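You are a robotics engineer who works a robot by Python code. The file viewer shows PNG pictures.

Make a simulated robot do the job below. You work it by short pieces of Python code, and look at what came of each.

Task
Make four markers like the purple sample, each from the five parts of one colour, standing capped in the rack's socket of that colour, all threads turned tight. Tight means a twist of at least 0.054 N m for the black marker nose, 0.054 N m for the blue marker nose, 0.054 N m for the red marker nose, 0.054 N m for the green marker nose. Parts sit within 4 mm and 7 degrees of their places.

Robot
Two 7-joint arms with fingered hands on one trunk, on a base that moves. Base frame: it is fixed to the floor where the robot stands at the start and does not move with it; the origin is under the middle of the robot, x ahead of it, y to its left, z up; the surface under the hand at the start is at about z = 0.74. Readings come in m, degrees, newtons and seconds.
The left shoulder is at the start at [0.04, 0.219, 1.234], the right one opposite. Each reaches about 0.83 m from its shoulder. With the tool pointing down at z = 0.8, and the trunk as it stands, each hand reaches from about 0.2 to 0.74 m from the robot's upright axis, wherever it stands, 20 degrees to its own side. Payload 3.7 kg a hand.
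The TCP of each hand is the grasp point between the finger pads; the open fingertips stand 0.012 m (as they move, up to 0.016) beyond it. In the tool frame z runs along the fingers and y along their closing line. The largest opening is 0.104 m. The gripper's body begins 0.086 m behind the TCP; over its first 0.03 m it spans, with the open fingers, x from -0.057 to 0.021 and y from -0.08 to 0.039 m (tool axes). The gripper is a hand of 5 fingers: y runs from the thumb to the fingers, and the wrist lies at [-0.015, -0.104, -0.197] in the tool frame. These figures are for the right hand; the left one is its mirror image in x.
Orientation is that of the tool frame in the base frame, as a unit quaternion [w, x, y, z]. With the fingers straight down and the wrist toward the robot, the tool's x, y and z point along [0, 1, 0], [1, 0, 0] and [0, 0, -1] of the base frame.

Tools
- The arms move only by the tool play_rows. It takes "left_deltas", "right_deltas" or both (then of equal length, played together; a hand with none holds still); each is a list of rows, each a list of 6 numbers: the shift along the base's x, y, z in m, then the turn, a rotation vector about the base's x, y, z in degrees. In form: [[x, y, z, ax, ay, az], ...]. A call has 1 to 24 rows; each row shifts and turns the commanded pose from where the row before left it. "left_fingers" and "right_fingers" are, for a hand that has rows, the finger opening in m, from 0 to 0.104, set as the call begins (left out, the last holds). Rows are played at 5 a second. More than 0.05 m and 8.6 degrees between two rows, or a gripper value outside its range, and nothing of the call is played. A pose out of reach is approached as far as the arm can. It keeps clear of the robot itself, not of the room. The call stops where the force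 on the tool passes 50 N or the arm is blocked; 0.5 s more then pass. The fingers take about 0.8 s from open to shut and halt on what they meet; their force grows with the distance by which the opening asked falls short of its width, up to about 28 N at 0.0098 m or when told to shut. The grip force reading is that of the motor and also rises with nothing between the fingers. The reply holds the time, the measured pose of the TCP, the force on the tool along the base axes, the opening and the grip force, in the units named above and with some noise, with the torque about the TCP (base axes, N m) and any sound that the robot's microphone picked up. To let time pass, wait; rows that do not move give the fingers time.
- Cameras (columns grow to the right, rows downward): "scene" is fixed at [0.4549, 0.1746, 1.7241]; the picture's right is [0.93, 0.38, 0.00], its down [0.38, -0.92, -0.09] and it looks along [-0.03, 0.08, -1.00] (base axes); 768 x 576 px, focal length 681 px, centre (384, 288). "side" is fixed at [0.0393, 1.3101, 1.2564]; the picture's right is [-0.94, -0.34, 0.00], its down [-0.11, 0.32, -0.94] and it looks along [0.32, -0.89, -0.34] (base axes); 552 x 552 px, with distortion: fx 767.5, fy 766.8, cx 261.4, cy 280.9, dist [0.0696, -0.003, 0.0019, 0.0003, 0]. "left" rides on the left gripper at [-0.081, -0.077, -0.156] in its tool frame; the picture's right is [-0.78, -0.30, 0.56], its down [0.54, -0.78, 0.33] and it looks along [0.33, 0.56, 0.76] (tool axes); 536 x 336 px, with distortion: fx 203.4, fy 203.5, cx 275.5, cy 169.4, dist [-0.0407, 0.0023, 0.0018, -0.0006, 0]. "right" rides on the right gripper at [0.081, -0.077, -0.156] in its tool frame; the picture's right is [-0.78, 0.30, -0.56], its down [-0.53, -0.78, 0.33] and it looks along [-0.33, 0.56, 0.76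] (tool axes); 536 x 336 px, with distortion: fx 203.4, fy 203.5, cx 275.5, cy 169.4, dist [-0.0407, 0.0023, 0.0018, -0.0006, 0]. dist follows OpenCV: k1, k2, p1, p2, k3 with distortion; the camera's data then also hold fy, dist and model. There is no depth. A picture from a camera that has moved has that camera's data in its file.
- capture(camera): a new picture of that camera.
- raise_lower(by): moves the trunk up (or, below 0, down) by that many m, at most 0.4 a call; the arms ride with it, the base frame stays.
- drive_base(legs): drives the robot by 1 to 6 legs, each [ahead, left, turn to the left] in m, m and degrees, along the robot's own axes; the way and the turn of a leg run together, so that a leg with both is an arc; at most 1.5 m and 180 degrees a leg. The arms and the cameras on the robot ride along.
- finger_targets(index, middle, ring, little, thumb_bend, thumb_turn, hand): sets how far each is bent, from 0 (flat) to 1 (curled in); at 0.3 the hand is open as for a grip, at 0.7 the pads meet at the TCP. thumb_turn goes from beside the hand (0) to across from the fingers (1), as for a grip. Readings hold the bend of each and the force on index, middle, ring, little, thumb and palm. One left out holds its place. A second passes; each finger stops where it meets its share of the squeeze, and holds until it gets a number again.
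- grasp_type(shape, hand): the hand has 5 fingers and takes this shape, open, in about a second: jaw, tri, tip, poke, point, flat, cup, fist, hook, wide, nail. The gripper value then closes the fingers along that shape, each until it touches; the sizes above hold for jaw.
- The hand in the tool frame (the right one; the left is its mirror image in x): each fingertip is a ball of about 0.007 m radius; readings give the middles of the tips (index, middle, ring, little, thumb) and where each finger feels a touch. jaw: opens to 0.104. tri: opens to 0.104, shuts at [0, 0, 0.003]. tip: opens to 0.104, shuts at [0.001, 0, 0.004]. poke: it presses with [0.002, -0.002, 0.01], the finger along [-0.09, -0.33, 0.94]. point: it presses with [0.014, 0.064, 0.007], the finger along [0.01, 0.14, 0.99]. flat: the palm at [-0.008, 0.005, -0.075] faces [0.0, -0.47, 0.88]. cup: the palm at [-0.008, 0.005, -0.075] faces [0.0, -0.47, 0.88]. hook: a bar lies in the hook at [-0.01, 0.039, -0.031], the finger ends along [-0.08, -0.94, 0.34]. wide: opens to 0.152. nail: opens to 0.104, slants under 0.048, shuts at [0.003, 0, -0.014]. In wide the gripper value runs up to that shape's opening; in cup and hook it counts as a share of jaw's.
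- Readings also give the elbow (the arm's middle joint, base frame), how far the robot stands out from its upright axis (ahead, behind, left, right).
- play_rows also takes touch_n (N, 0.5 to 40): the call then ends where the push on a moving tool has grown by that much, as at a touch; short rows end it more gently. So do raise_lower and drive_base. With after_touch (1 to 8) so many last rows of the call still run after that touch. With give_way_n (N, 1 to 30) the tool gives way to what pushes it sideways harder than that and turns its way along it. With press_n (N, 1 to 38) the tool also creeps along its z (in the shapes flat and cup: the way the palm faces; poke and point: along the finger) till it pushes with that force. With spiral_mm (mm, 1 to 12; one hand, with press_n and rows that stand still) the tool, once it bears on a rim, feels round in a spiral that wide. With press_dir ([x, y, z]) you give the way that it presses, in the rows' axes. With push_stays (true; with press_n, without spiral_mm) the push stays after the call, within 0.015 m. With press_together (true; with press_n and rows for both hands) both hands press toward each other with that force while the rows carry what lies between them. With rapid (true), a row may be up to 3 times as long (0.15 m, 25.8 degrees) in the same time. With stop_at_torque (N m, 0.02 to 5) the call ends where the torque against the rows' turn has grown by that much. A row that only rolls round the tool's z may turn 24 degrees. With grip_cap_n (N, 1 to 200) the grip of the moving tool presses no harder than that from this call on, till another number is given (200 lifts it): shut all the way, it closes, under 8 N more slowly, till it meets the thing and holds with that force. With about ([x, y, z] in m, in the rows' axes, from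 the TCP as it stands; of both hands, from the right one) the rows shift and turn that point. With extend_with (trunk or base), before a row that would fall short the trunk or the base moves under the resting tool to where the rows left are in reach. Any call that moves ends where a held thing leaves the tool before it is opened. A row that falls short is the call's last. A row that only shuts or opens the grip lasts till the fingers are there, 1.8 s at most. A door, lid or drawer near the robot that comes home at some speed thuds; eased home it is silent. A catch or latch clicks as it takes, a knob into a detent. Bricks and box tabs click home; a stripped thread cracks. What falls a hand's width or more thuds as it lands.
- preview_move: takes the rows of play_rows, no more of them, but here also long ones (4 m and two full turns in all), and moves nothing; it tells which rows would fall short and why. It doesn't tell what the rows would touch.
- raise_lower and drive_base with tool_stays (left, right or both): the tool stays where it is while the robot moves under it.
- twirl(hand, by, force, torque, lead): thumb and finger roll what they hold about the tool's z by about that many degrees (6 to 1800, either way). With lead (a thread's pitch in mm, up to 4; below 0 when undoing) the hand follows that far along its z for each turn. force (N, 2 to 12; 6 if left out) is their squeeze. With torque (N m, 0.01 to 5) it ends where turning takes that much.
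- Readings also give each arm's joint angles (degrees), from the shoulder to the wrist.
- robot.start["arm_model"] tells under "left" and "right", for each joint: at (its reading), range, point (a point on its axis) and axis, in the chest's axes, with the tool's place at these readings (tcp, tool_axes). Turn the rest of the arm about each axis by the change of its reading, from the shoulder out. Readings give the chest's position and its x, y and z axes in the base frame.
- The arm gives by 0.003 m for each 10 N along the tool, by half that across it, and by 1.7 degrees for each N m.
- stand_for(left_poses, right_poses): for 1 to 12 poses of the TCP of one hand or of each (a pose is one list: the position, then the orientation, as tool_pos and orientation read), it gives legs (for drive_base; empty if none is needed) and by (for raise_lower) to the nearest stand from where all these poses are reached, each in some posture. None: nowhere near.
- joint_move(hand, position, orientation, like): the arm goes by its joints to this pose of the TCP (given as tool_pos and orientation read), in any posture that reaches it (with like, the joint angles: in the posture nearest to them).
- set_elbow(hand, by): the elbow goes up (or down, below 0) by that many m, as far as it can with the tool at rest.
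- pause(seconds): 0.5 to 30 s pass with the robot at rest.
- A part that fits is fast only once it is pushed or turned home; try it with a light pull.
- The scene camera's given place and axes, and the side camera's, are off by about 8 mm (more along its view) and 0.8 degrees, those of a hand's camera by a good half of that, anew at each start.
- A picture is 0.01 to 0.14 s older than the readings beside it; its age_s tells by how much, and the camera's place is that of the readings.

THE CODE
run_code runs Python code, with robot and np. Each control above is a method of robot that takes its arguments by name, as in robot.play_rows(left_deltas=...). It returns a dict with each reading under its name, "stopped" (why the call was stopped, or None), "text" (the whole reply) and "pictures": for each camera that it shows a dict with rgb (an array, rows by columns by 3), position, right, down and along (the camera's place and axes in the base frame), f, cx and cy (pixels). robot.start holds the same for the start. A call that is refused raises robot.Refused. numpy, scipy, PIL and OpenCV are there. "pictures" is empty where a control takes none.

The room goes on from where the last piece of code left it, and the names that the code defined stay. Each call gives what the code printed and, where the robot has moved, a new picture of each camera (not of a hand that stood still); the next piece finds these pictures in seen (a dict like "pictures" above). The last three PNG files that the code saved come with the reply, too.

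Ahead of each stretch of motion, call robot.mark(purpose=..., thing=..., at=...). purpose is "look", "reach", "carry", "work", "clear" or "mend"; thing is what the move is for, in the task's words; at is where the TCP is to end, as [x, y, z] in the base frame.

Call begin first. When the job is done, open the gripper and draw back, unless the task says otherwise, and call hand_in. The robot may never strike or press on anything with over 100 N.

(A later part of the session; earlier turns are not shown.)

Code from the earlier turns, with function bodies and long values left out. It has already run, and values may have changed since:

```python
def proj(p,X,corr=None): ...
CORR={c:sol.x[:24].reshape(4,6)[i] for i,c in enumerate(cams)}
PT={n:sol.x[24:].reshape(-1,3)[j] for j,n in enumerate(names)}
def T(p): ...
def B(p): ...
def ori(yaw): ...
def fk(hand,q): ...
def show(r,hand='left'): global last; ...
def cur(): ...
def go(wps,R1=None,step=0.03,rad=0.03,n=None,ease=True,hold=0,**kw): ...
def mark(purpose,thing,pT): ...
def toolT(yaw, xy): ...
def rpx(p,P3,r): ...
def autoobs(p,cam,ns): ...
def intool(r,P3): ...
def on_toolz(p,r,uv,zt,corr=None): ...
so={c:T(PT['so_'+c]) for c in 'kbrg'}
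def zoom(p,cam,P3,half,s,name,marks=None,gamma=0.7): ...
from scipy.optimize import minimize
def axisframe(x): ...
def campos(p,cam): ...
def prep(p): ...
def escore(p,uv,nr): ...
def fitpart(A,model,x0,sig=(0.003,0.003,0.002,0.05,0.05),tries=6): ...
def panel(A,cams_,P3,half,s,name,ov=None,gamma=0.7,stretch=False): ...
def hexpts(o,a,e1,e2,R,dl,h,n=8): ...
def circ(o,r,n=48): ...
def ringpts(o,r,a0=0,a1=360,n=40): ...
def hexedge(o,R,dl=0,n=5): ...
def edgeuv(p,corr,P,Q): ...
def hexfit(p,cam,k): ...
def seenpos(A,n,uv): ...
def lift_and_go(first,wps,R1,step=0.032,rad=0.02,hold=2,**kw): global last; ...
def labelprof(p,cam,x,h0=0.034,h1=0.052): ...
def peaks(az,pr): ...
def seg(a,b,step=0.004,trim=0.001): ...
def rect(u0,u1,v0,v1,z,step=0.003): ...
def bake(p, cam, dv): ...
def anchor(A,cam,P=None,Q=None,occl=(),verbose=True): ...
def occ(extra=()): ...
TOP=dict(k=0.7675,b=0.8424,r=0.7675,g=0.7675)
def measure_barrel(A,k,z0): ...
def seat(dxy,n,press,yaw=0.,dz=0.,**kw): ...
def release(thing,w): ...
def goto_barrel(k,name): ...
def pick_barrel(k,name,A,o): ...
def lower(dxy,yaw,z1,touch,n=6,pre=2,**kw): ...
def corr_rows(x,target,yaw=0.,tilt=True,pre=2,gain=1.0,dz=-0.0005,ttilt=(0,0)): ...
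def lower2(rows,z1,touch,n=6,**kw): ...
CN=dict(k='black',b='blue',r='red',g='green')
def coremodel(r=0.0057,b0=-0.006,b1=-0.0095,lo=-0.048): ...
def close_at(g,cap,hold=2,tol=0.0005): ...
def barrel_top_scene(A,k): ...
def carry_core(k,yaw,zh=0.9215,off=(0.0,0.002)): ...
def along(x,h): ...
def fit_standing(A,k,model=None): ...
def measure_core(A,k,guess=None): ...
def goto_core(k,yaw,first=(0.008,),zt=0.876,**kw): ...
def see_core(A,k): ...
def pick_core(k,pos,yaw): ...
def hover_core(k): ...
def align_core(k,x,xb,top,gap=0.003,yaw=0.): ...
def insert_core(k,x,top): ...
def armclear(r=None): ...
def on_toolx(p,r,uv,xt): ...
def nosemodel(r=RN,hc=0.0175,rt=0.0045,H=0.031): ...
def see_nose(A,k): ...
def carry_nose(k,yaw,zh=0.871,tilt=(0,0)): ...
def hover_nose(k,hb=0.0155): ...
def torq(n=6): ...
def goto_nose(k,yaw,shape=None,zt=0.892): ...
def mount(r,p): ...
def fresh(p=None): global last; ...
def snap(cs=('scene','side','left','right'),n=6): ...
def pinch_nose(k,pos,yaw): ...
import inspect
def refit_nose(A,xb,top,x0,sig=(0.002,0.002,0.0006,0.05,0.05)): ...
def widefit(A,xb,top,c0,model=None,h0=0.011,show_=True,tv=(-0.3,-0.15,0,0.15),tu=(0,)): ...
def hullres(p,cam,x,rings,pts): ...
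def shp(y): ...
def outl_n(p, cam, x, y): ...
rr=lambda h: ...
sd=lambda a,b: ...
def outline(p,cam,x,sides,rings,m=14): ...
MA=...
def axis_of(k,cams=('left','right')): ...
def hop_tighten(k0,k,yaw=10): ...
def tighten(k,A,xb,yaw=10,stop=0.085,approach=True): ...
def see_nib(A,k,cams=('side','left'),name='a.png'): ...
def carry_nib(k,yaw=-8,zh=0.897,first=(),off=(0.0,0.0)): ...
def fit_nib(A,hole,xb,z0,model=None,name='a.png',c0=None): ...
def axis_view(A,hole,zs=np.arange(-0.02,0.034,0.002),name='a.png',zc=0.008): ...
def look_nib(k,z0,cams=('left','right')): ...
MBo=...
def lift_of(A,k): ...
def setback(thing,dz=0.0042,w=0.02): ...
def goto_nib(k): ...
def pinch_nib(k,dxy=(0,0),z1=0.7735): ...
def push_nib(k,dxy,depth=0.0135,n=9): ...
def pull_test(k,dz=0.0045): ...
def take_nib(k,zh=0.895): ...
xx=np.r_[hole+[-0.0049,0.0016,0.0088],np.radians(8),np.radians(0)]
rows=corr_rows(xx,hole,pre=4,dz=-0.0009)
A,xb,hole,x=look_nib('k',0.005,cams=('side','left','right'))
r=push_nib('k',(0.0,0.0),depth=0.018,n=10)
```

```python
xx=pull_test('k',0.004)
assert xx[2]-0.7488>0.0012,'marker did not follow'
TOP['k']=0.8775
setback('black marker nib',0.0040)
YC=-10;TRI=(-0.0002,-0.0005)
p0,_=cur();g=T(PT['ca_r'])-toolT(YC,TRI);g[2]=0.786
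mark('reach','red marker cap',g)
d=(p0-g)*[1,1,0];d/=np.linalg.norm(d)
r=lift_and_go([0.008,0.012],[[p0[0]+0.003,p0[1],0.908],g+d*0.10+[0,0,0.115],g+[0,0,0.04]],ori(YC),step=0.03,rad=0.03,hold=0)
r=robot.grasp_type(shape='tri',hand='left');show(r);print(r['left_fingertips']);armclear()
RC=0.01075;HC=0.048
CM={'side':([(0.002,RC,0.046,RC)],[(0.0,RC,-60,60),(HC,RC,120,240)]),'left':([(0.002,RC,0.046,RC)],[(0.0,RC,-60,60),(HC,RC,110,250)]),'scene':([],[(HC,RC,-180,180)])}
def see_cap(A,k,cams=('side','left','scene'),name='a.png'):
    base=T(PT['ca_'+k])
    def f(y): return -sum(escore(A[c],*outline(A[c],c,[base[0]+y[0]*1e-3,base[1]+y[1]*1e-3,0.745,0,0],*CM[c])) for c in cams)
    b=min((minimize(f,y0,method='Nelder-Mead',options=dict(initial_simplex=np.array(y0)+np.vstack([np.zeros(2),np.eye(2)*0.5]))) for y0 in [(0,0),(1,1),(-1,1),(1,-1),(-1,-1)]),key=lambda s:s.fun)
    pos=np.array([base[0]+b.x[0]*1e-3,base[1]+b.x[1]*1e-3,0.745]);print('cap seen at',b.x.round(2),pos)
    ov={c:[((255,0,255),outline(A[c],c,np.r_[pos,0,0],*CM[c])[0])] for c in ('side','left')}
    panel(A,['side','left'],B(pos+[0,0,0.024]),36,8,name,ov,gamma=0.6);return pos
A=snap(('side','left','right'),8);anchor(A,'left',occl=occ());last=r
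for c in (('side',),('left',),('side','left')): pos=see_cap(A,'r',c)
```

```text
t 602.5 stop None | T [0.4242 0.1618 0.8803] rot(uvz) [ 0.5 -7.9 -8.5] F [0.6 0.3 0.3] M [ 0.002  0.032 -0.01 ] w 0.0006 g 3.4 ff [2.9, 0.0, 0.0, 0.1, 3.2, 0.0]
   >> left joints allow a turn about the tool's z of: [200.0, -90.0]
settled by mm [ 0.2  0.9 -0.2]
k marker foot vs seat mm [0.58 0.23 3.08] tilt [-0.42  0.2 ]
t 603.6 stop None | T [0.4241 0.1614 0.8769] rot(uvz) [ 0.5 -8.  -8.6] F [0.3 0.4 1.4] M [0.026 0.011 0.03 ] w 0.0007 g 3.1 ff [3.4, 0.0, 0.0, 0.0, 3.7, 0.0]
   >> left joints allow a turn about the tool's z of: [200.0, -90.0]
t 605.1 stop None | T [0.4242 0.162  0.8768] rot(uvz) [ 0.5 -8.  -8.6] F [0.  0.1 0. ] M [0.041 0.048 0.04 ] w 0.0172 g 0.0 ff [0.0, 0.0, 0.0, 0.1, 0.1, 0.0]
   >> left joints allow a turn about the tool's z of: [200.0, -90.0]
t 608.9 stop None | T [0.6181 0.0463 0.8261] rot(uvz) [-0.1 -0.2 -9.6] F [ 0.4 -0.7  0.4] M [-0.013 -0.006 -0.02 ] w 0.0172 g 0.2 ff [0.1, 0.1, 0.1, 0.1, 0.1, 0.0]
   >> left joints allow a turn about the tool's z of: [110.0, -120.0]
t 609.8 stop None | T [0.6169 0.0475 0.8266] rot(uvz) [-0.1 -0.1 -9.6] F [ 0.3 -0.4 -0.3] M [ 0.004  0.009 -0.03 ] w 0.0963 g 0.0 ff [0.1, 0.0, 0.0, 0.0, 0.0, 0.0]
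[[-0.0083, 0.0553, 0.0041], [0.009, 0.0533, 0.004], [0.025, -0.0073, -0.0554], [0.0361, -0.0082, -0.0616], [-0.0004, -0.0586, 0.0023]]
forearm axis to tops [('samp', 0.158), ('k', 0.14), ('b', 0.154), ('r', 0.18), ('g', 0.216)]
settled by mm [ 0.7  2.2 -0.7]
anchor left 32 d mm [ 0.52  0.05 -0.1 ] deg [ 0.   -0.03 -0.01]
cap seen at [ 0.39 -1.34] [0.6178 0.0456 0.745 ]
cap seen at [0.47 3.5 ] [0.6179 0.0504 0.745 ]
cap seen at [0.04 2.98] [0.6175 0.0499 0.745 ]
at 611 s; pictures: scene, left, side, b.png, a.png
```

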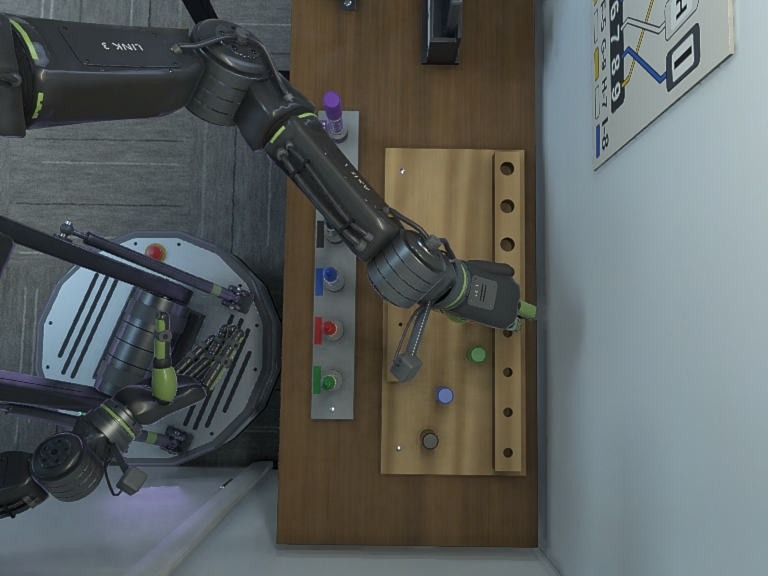

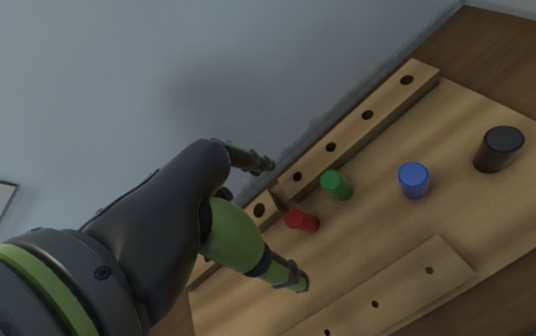

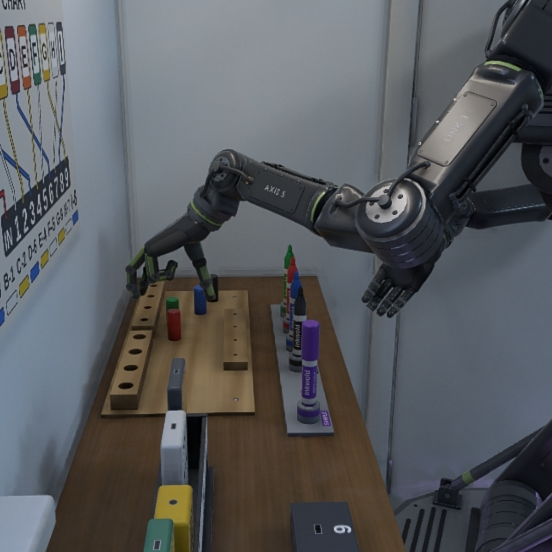

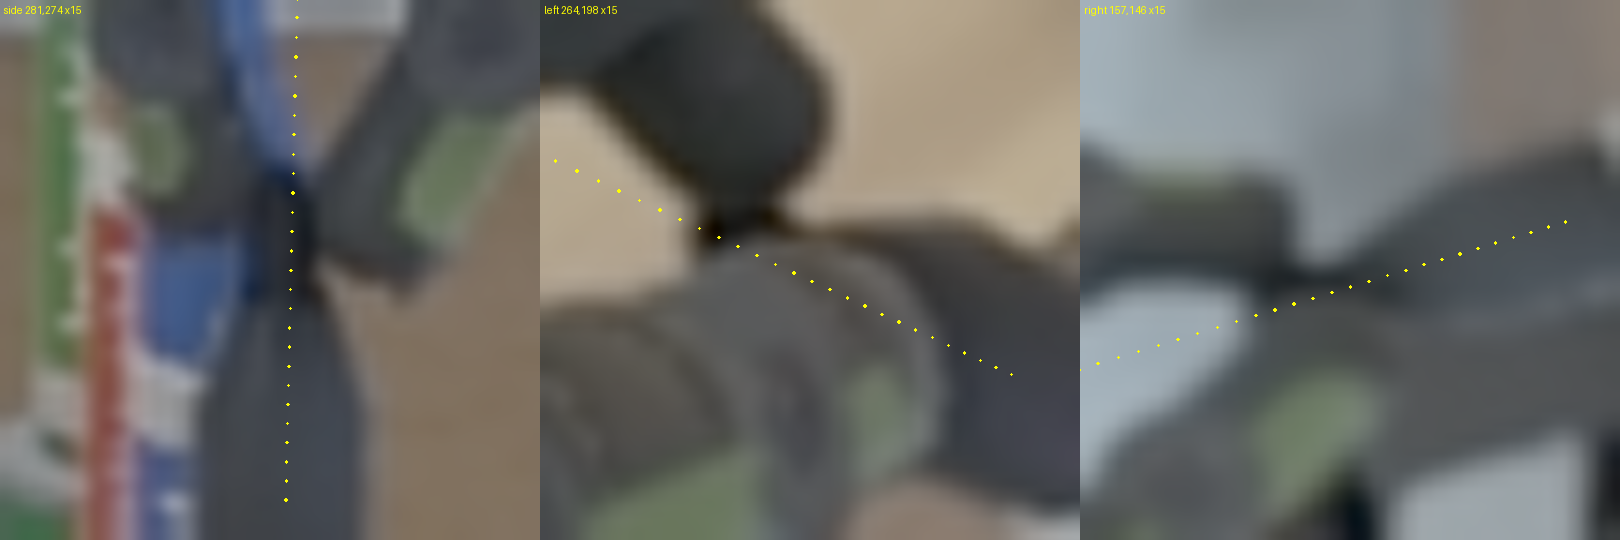

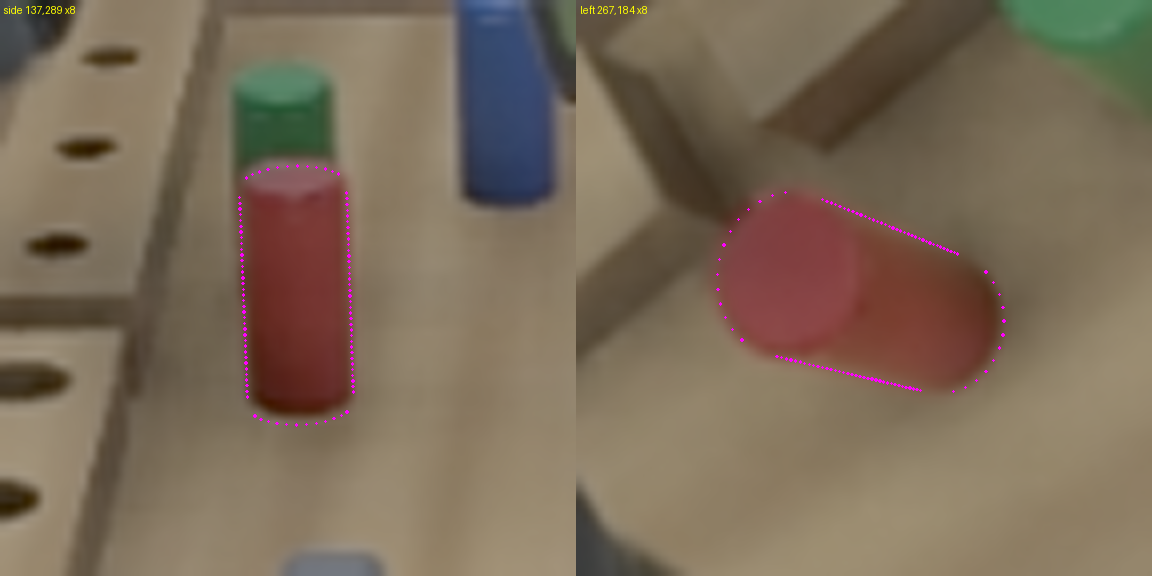

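```python
g=np.array([0.6180,0.0478,0.786])
r=go([g],ori(YC),n=5,left_fingers=0.036)
r=close_at(cur()[0],12,hold=5)
```

```text
t 614.1 stop None | T [0.6198 0.0472 0.7841] rot(uvz) [  0.1   0.1 -10. ] F [-0.3  0.1  0.2] M [-0.022 -0.002  0.01 ] w 0.0387 g 2.0 ff [0.0, 0.0, 0.1, 0.1, 0.1, 0.1]
   >> left joints allow a turn about the tool's z of: [100.0, -100.0]
t 616.5 stop None | T [0.6199 0.0474 0.7845] rot(uvz) [  0.1   0.1 -10. ] F [ 0.3 -0.8  0.2] M [0.024 0.034 0.01 ] w 0.0127 g 11.8 ff [6.1, 6.3, 0.0, 0.0, 11.5, 0.0]
   >> left joints allow a turn about the tool's z of: [100.0, -100.0]
[[-0.0096, 0.0124, 0.0033], [0.0079, 0.0117, 0.0039], [0.0252, -0.0061, -0.0636], [0.0372, -0.0058, -0.0687], [0.0, -0.0169, 0.0028]]
at 617 s; pictures: scene, left, side
```

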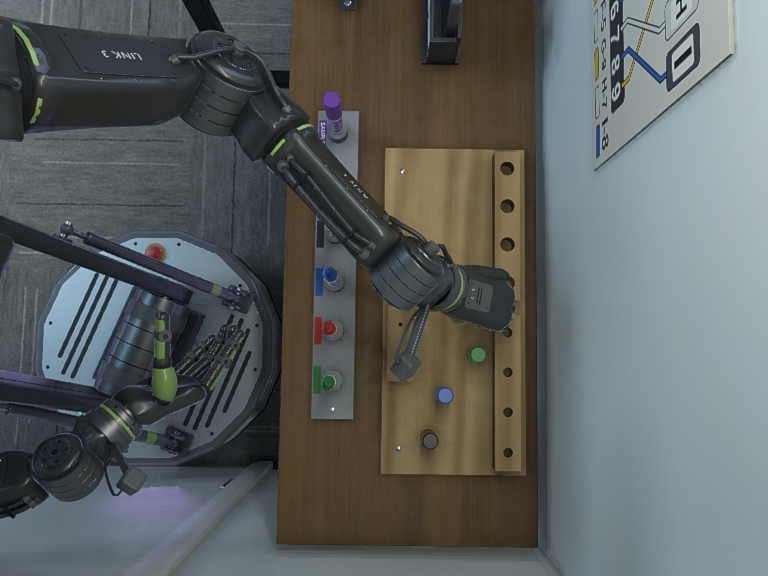

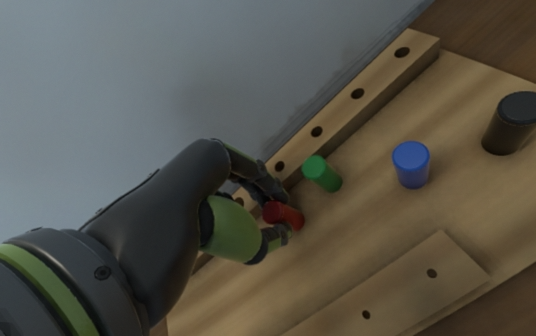

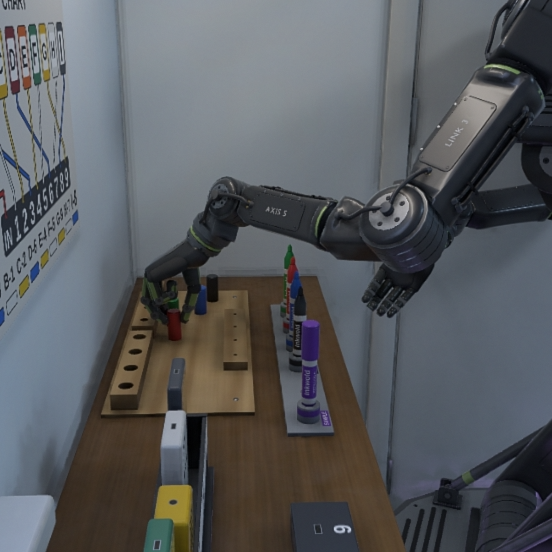

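```python
CH={'side':([(0.002,RC,0.024,RC)],[(0.0,RC,-60,60)]),'right':([(0.002,RC,0.022,RC)],[(0.0,RC,-70,70)]),'left':([(0.002,RC,0.016,RC)],[(0.0,RC,-60,60),(HC,RC,120,240)])}
CHfull=([(0,RC,HC,RC)],[(0,RC,-90,90),(HC,RC,-180,180)])
def carry_cap(k,yaw=-8):
    p0,_=cur();hb=p0[2]-0.745;ft=np.array(last['left_fingertips'])
    c=((ft[0,0]+ft[1,0])/2,((ft[0,1]+ft[1,1])/2+ft[4,1])/2+0.0012)
    tg=np.array([so[k][0],so[k][1],0.8775+hb+0.005])-toolT(yaw,c)
    mark('carry',CN[k]+' marker cap',[tg[0],tg[1],0.8346+hb])
    dirv=(p0-tg)*[1,1,0];dirv/=np.linalg.norm(dirv)
    r=lift_and_go([0.006,0.014,0.024],[p0+[0,0,0.09],tg+dirv*0.085+[0,0,0.016],tg+dirv*0.012+[0,0,0.014],tg],ori(yaw),step=0.03,rad=0.035);print(r['left_fingertips'],r['left_joint angles']);return hb
def look_cap(k,hb,cams=('left','right')):
    A=snap(('side','left','right'),10)
    for c in('left','right'): anchor(A,c,occl=occ(),verbose=False)
    MBk={c:(MA[c] if c!='left' else MBo['left']) for c in cams}
    xb=fit_standing(A,k,MBk);tip=along(xb,0.1155);p0=cur()[0];best=None
    for tu,tv in[(0,0),(0.05,0),(-0.05,0),(0,0.05),(0,-0.05)]:
        xx=fitpart(A,CH,[p0[0]-0.001-tu*0.035,p0[1]-0.001-tv*0.035,p0[2]-hb,tu,tv],sig=(0.003,0.003,0.002,0.08,0.08),tries=2);s=sum(escore(A[c],*outline(A[c],c,xx,*CH[c])) for c in CH)
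        if best is None or s>best[0]: best=(s,xx)
    x=best[1];print('cap rim - nose top mm',((x[:3]-tip)*1000).round(2),'tilt',np.degrees(x[3:]).round(2),'rim z',x[2].round(4))
    ov={c:[((255,0,255),outline(A[c],c,x,*CHfull)[0]),((255,255,0),proj(A[c],np.array([B(along(xb,h)) for h in np.arange(0.08,0.18,0.004)]),CORR[c]))] for c in CH}
    panel(A,['side','left','right'],B(along(x,0.008)),34,8,'a.png',ov,gamma=0.6);return A,x,xb,tip
hb=carry_cap('r')
A,x,xb,tip=look_cap('r',hb)
```

```text
t 620.4 stop None | T [0.4239 0.0222 0.9234] rot(uvz) [-0.4 -0.2 -8. ] F [ 0.6 -0.1 -0.4] M [-0.006  0.013 -0.02 ] w 0.0128 g 12.3 ff [6.9, 5.8, 0.0, 0.0, 11.6, 0.0]
   >> left joints allow a turn about the tool's z of: [260.0, -10.0]
[[-0.009, 0.0109, 0.0037], [0.0087, 0.0117, 0.0045], [0.0249, -0.0045, -0.0639], [0.0365, -0.0061, -0.071], [-0.0013, -0.0169, 0.0034]] [20.3, 36.2, -40.0, 135.3, 10.0, -104.5, 62.6]
settled by mm [-0.5  1.3 -1.3]
barrel foot [0.38 0.17 0.71] top [-0.26 -0.12  0.61] tilt [-0.39 -0.17]
cap rim - nose top mm [-2.26  0.89 19.72] tilt [ 0.47 -1.59] rim z 0.8842
at 620 s; pictures: scene, left, side, a.png
```

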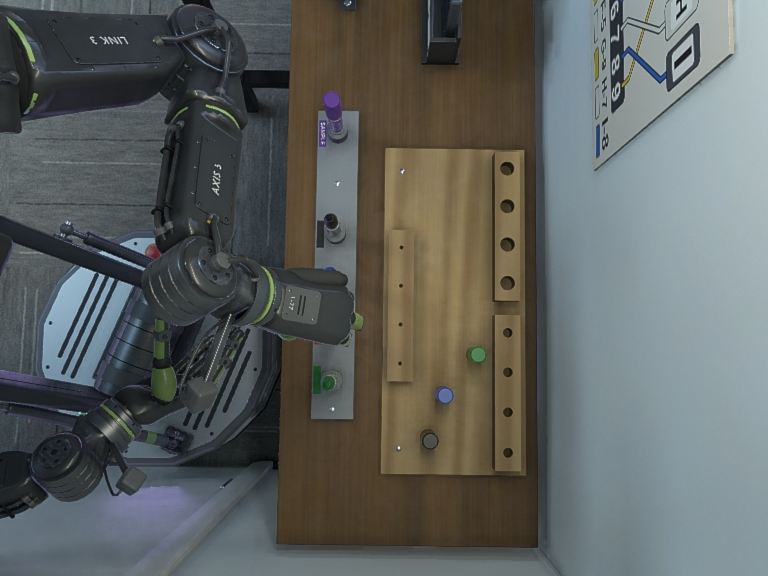

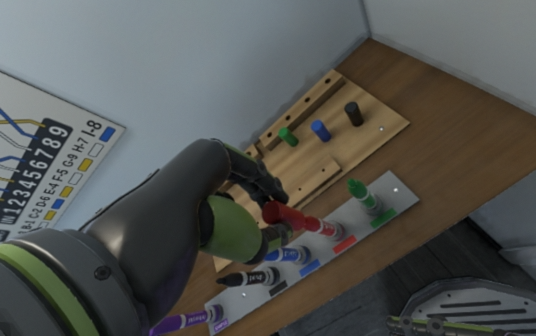

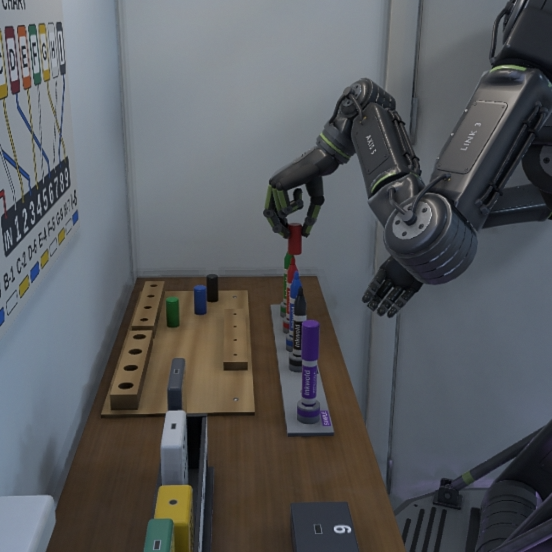

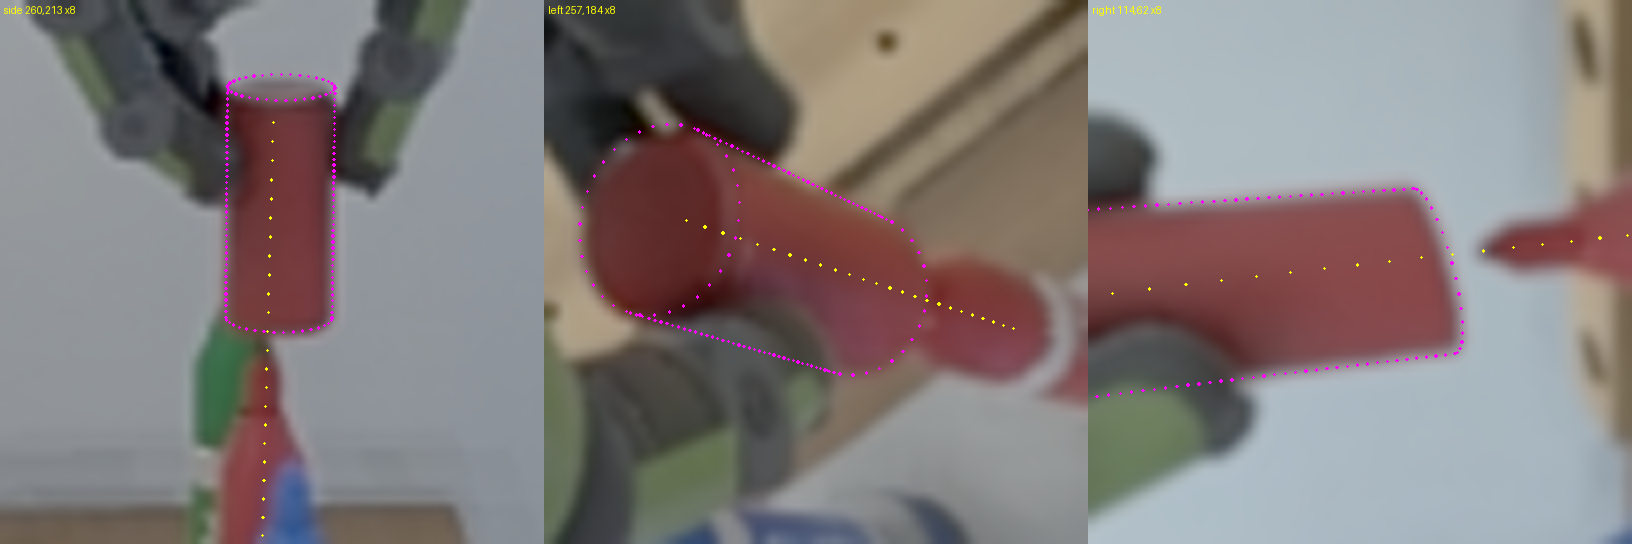

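```python
def lower_cap(k,x,tip,touch=5):
    p0,_=cur();hb=p0[2]-x[2]
    rows=corr_rows(x,tip+[0.0002,0,0],pre=2,dz=-0.004)
    rest=x[2]-0.008-0.8335
    steps=[0.005]*6+[(rest-0.03)/5]*5
    r=robot.play_rows(left_deltas=rows+[[0,0,-float(s),0,0,0] for s in steps],touch_n=touch);show(r);print(r['left_fingertips'],'rim z by readings',cur()[0][2]-hb)
    return cap_state(k,cur()[0][2]-hb)
def cap_state(k,z0):
    r=last;A=snap(('side','left','right'),10);globals()['last']=r
    for c in('left','right'): anchor(A,c,occl=occ(),verbose=False)
    MBk={'left':([(0.031,0.0095,0.07,0.0095)],[(0.031,0.0095,-60,60),(0.077,0.0095,-60,60)]),'right':([(0.032,0.0095,0.08,0.0095)],[(0.023,0.0095,-60,60),(0.031,0.0095,-60,60),(0.077,0.0095,-60,60)])}
    res=[]
    for dz in (0,0.003):
        xx=fitpart(A,MBk,[so[k][0],so[k][1],0.7488+dz,0,0],sig=(0.0006,0.0006,0.002,0.02,0.02),tries=2);res.append((sum(escore(A[c],*outline(A[c],c,xx,*MBk[c])) for c in MBk),xx))
    xb=max(res,key=lambda t:t[0])[1];print('marker foot vs seat mm',((xb[:3]-[*so[k][:2],0.7488])*1000).round(2),'tilt',np.degrees(xb[3:]).round(2))
    M={c:CH[c] for c in ('left','right')};res=[]
    for dz in (-0.0015,0,0.0015):
        c0=along(xb,z0+dz-xb[2]);xx=fitpart(A,M,[*c0,xb[3],xb[4]],sig=(0.001,0.001,0.002,0.03,0.03),tries=2);res.append((sum(escore(A[c],*outline(A[c],c,xx,*M[c])) for c in M),xx))
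    x=max(res,key=lambda t:t[0])[1];print('cap rim z',x[2].round(4),'above marker foot mm',((x[2]-xb[2])*1000).round(2),'off axis',((x[:2]-along(xb,x[2]-xb[2])[:2])*1000).round(2),'tilt',np.degrees(x[3:]).round(2))
    ov={c:[((255,0,255),outline(A[c],c,x,*CHfull)[0])]+([((255,255,0),outline(A[c],c,xb,*MBk[c])[0])] if c in MBk else []) for c in CH}
    panel(A,['side','left','right'],B(along(x,0.004)),34,8,'a.png',ov,gamma=0.6);return A,x,xb
A,x,xb=lower_cap('r',x,tip)
```

```text
t 623.4 stop None | T [0.426  0.0236 0.8726] rot(uvz) [-1.8 -0.8 -8. ] F [-0.   0.5  3.4] M [-0.004 -0.009 -0.01 ] w 0.0128 g 12.5 ff [7.0, 6.1, 0.1, 0.0, 12.0, 0.0]
   >> left joints allow a turn about the tool's z of: [260.0, -30.0]
   >> heard: snap
[[-0.009, 0.0109, 0.0037], [0.0087, 0.0117, 0.0045], [0.0249, -0.0045, -0.0639], [0.0365, -0.0061, -0.071], [-0.0013, -0.0169, 0.0034]] rim z by readings 0.8347782548304624
settled by mm [-1.   1.  -0.2]
marker foot vs seat mm [0.46 0.08 0.05] tilt [-0.23  0.03]
cap rim z 0.8354 above marker foot mm 86.5 off axis [-0.2   0.31] tilt [-0.98 -1.39]
at 623 s; pictures: scene, left, side, a.png
```

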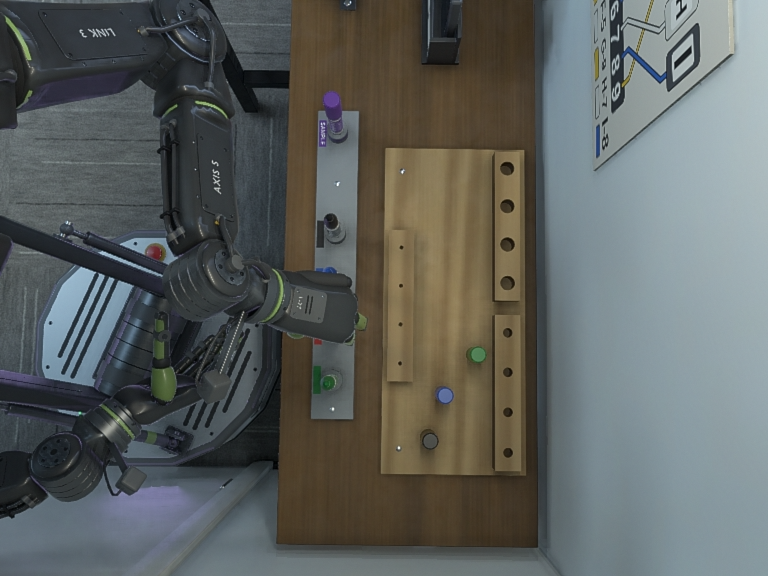

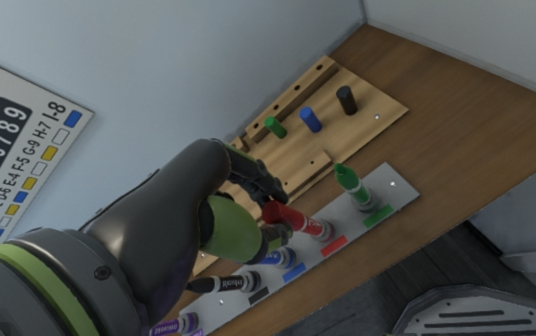

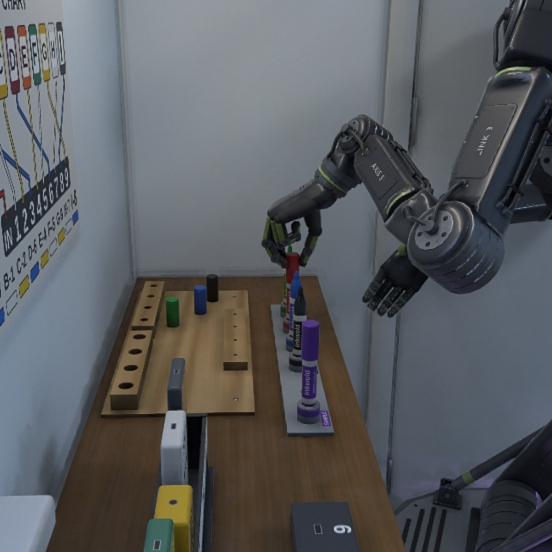

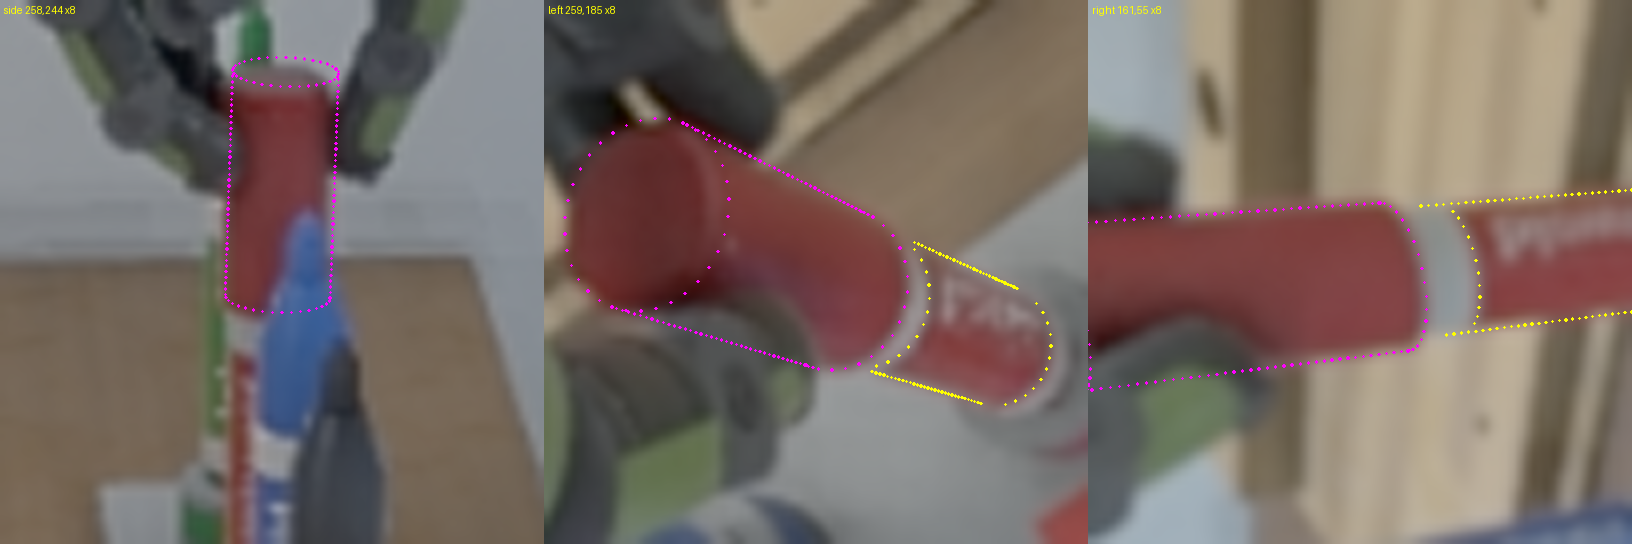

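```python
def press_pull(k):
    mark('work',CN[k]+' marker cap',cur()[0])
    r=robot.play_rows(left_deltas=[[0,0,-0.0008,0,0,0]]*2+[[0.]*6],touch_n=6);show(r)
    r=robot.play_rows(left_deltas=[[0,0,0.002,0,0,0]]*3+[[0.]*6]);show(r)
    return cap_state(k,0.838)
A,x,xb=press_pull('r')
```

```text
t 624.2 stop None | T [0.4268 0.0237 0.8729] rot(uvz) [-1.8 -0.8 -8. ] F [-0.4 -0.4  3.7] M [0.02  0.024 0.03 ] w 0.0127 g 12.0 ff [7.1, 6.1, 0.0, 0.1, 12.3, 0.0]
   >> left joints allow a turn about the tool's z of: [260.0, -30.0]
t 625.2 stop None | T [0.4255 0.0236 0.8756] rot(uvz) [-1.8 -0.8 -8. ] F [-0.8 -0.  -0.6] M [-0.004 -0.009 -0.02 ] w 0.0126 g 11.9 ff [6.8, 5.9, 0.0, 0.0, 11.7, 0.0]
   >> left joints allow a turn about the tool's z of: [260.0, -30.0]
settled by mm [1.6 0.6 0.5]
marker foot vs seat mm [0.62 0.2  2.46] tilt [ 0.26 -0.02]
cap rim z 0.8381 above marker foot mm 86.83 off axis [-0.34  0.25] tilt [-0.75 -0.37]
at 625 s; pictures: scene, left, side, a.png
```

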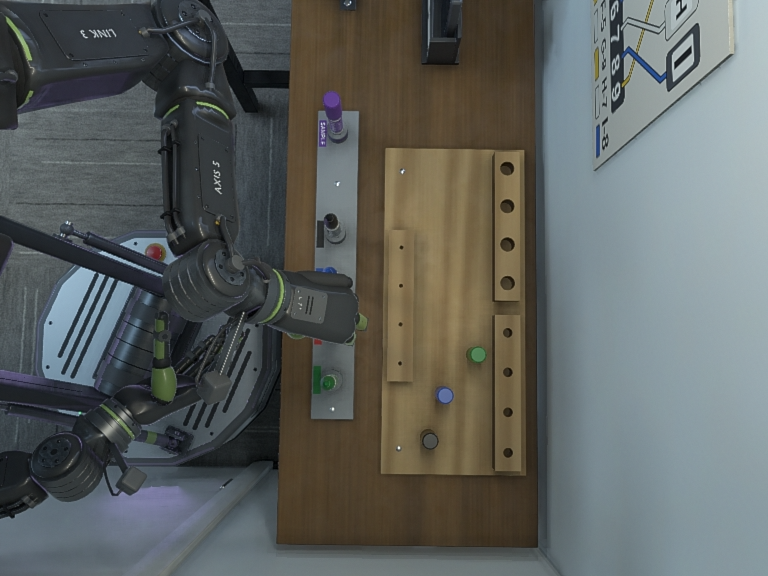

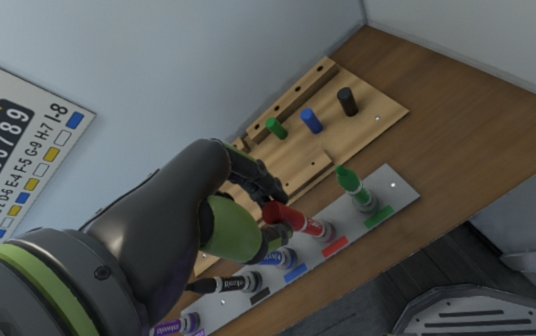

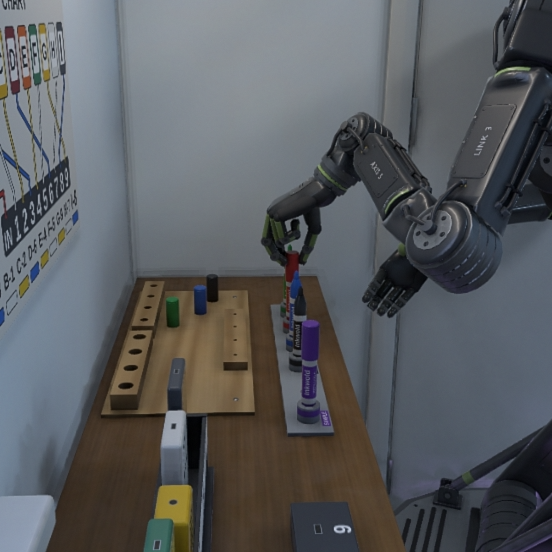

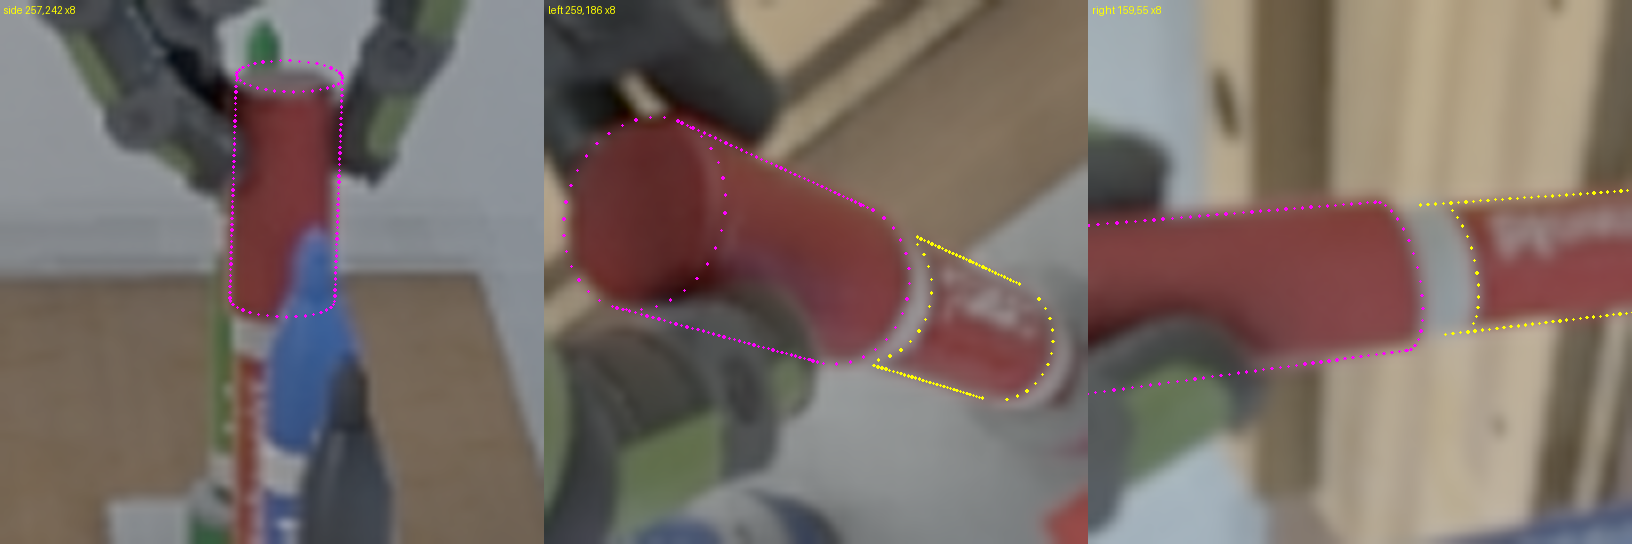

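```python
TOP['r']=0.8825
def goto_cap(k,yaw=-10):
    p0,_=cur();g=T(PT['ca_'+k])+[0,0.0005,0]-toolT(yaw,TRI);g[2]=0.786
    mark('reach',CN[k]+' marker cap',g)
    d=(p0-g)*[1,1,0];d/=np.linalg.norm(d)
    r=lift_and_go([0.008,0.014],[[p0[0]+0.002,p0[1],0.912],g+d*0.06+[0,0,0.112],g+[0,0,0.055],g+[0,0,0.024]],ori(yaw),step=0.03,rad=0.03,hold=0,left_fingers=0.036)
    r=go([g],ori(yaw),n=3,hold=1);armclear();print('error mm',((g-cur()[0])*1000).round(1))
    r=close_at(g,12,hold=5,tol=0.0015)
setback('red marker cap',0.0042,w=0.036)
goto_cap('b')
```

```text
t 626.3 stop None | T [0.4264 0.0256 0.8721] rot(uvz) [-1.8 -0.8 -8. ] F [-1.2 -0.9  2.4] M [ 0.015 -0.017 -0.01 ] w 0.0126 g 12.0 ff [7.1, 6.0, 0.0, 0.0, 11.9, 0.0]
   >> left joints allow a turn about the tool's z of: [260.0, -30.0]
t 627.8 stop None | T [0.4262 0.0239 0.8716] rot(uvz) [-1.8 -0.8 -8. ] F [1.1 0.2 0.9] M [-0.011  0.026  0.   ] w 0.0357 g 0.1 ff [0.0, 0.0, 0.0, 0.1, 0.1, 0.1]
   >> left joints allow a turn about the tool's z of: [260.0, -30.0]
t 631.3 stop None | T [ 0.5801 -0.0644  0.809 ] rot(uvz) [  0.1   0.3 -10. ] F [-0.7 -0.1  0.1] M [-0.041  0.005 -0.01 ] w 0.0356 g 0.0 ff [0.0, 0.0, 0.0, 0.0, 0.0, 0.0]
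   >> left joints allow a turn about the tool's z of: [110.0, -90.0]
t 632.3 stop None | T [ 0.5802 -0.0631  0.7872] rot(uvz) [  0.3  -0.2 -10. ] F [-0.4 -0.5 -0.6] M [-0.007 -0.019  0.02 ] w 0.0356 g 0.0 ff [0.0, 0.0, 0.0, 0.0, 0.0, 0.0]
   >> left joints allow a turn about the tool's z of: [110.0, -90.0]
Traceback (most recent call last):
  File "code147", line 10, in <module>
    goto_cap('b')
    ~~~~~~~~^^^^^
  File "code147", line 7, in goto_cap
    r=go([g],ori(yaw),n=3,hold=1);armclear();print('error mm',((g-cur()[0])*1000).round(1))
                                  ~~~~~~~~^^
  File "code66", line 8, in armclear
    r=r or last;a,R,pts=fk('left',r['left_joint angles']);e=T(pts[3]);w=T(pts[5]);out=[]
                        ~~^^^^^^^^^^^^^^^^^^^^^^^^^^^^^^^
  File "code8", line 12, in fk
    return tcp+CH,Rt,np.array(pts)+CH
           ~~~^~~
TypeError: unsupported operand type(s) for +: 'float' and 'dict'
at 632 s; pictures: scene, left, side
```

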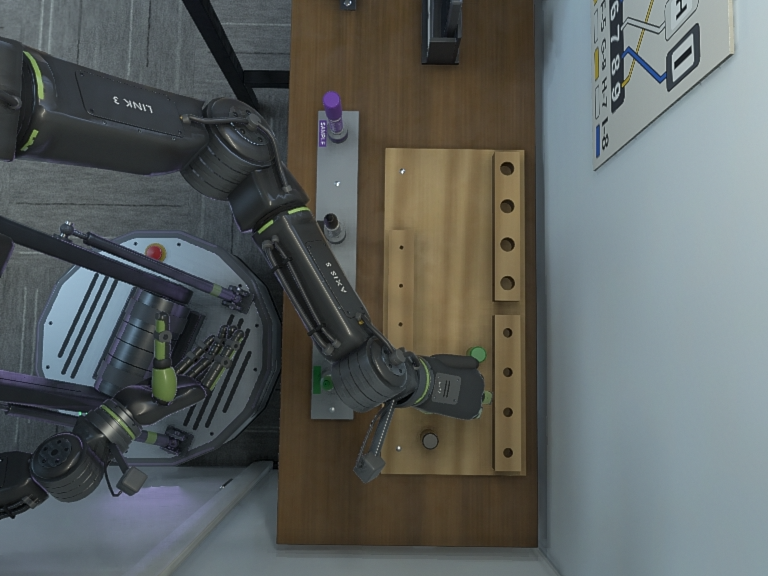

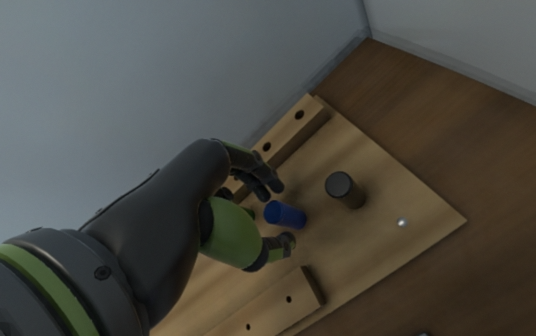

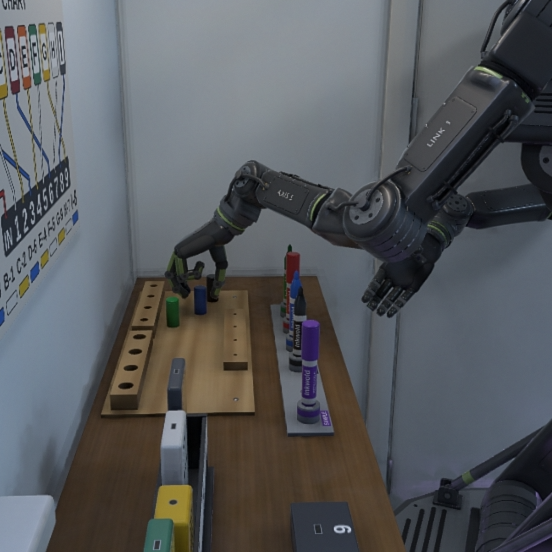

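```python
CPH=CH
print([ (k,v) for k,v in last.items() if 'chest' in k])
src=inspect.getsource(look_cap)+inspect.getsource(cap_state)
import re
exec(re.sub(r'\bCH\b','CPH',src),globals())
key=[k for k in last if 'chest' in k and ('pos' in k or 'at' in k)]
CH=np.array(last[key[0]],float) if key else None
print(CH);armclear();a,R,pts=fk('left',last['left_joint angles']);print(T(a),[T(p).round(3) for p in pts])
r=close_at(cur()[0],12,hold=5)
assert r['left_finger forces'][4]>6
hb=carry_cap('b')
A,x,xb,tip=look_cap('b',hb)
```

```text
[('chest position', [0.0016, 0.0006, 1.2356]), ('chest axes', [[1.0, 0.0, -0.0011], [0.0, 1.0, -0.0005], [0.0011, 0.0005, 1.0]])]
[0.0016 0.0006 1.2356]
forearm axis to tops [('samp', 0.182), ('k', 0.127), ('b', 0.113), ('r', 0.106), ('g', 0.122)]
[ 0.58   -0.0643  0.7899] [array([0.092, 0.123, 1.237]), array([0.118, 0.187, 1.237]), array([0.175, 0.2  , 1.162]), array([0.316, 0.212, 0.99 ]), array([0.376, 0.138, 0.978]), array([ 0.479, -0.032,  0.987]), array([ 0.511, -0.038,  0.943])]
t 634.3 stop None | T [ 0.5801 -0.0632  0.7873] rot(uvz) [  0.3  -0.2 -10. ] F [ 0.9  0.3 -0.1] M [ 0.022 -0.052 -0.03 ] w 0.0156 g 12.2 ff [5.9, 5.3, 0.1, 0.0, 10.7, 0.0]
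   >> left joints allow a turn about the tool's z of: [110.0, -90.0]
[[-0.0086, 0.0133, 0.0039], [0.0076, 0.0148, 0.0037], [0.0248, -0.0056, -0.0621], [0.0353, -0.0078, -0.0683], [-0.0005, -0.0151, 0.0027]]
t 638.5 stop None | T [0.4226 0.0938 0.924 ] rot(uvz) [-0.3 -0.  -8.3] F [-1.2 -0.2  0.4] M [-0.034  0.024  0.03 ] w 0.0155 g 11.5 ff [5.9, 5.2, 0.1, 0.1, 10.4, 0.0]
   >> left joints allow a turn about the tool's z of: [260.0, -20.0]
[[-0.0086, 0.0133, 0.0039], [0.0076, 0.0148, 0.0037], [0.024, -0.0051, -0.0664], [0.0362, -0.0049, -0.0712], [-0.0005, -0.0151, 0.0027]] [8.8, 50.8, -28.1, 141.2, 18.1, -95.0, 63.0]
settled by mm [-0.7  0.4  0.7]
barrel foot [0.54 0.12 0.83] top [-0.36  0.14  0.72] tilt [-0.55  0.01]
cap rim - nose top mm [-1.41  0.1  19.92] tilt [ 0.54 -1.45] rim z 0.8845
at 639 s; pictures: scene, left, side, a.png
```

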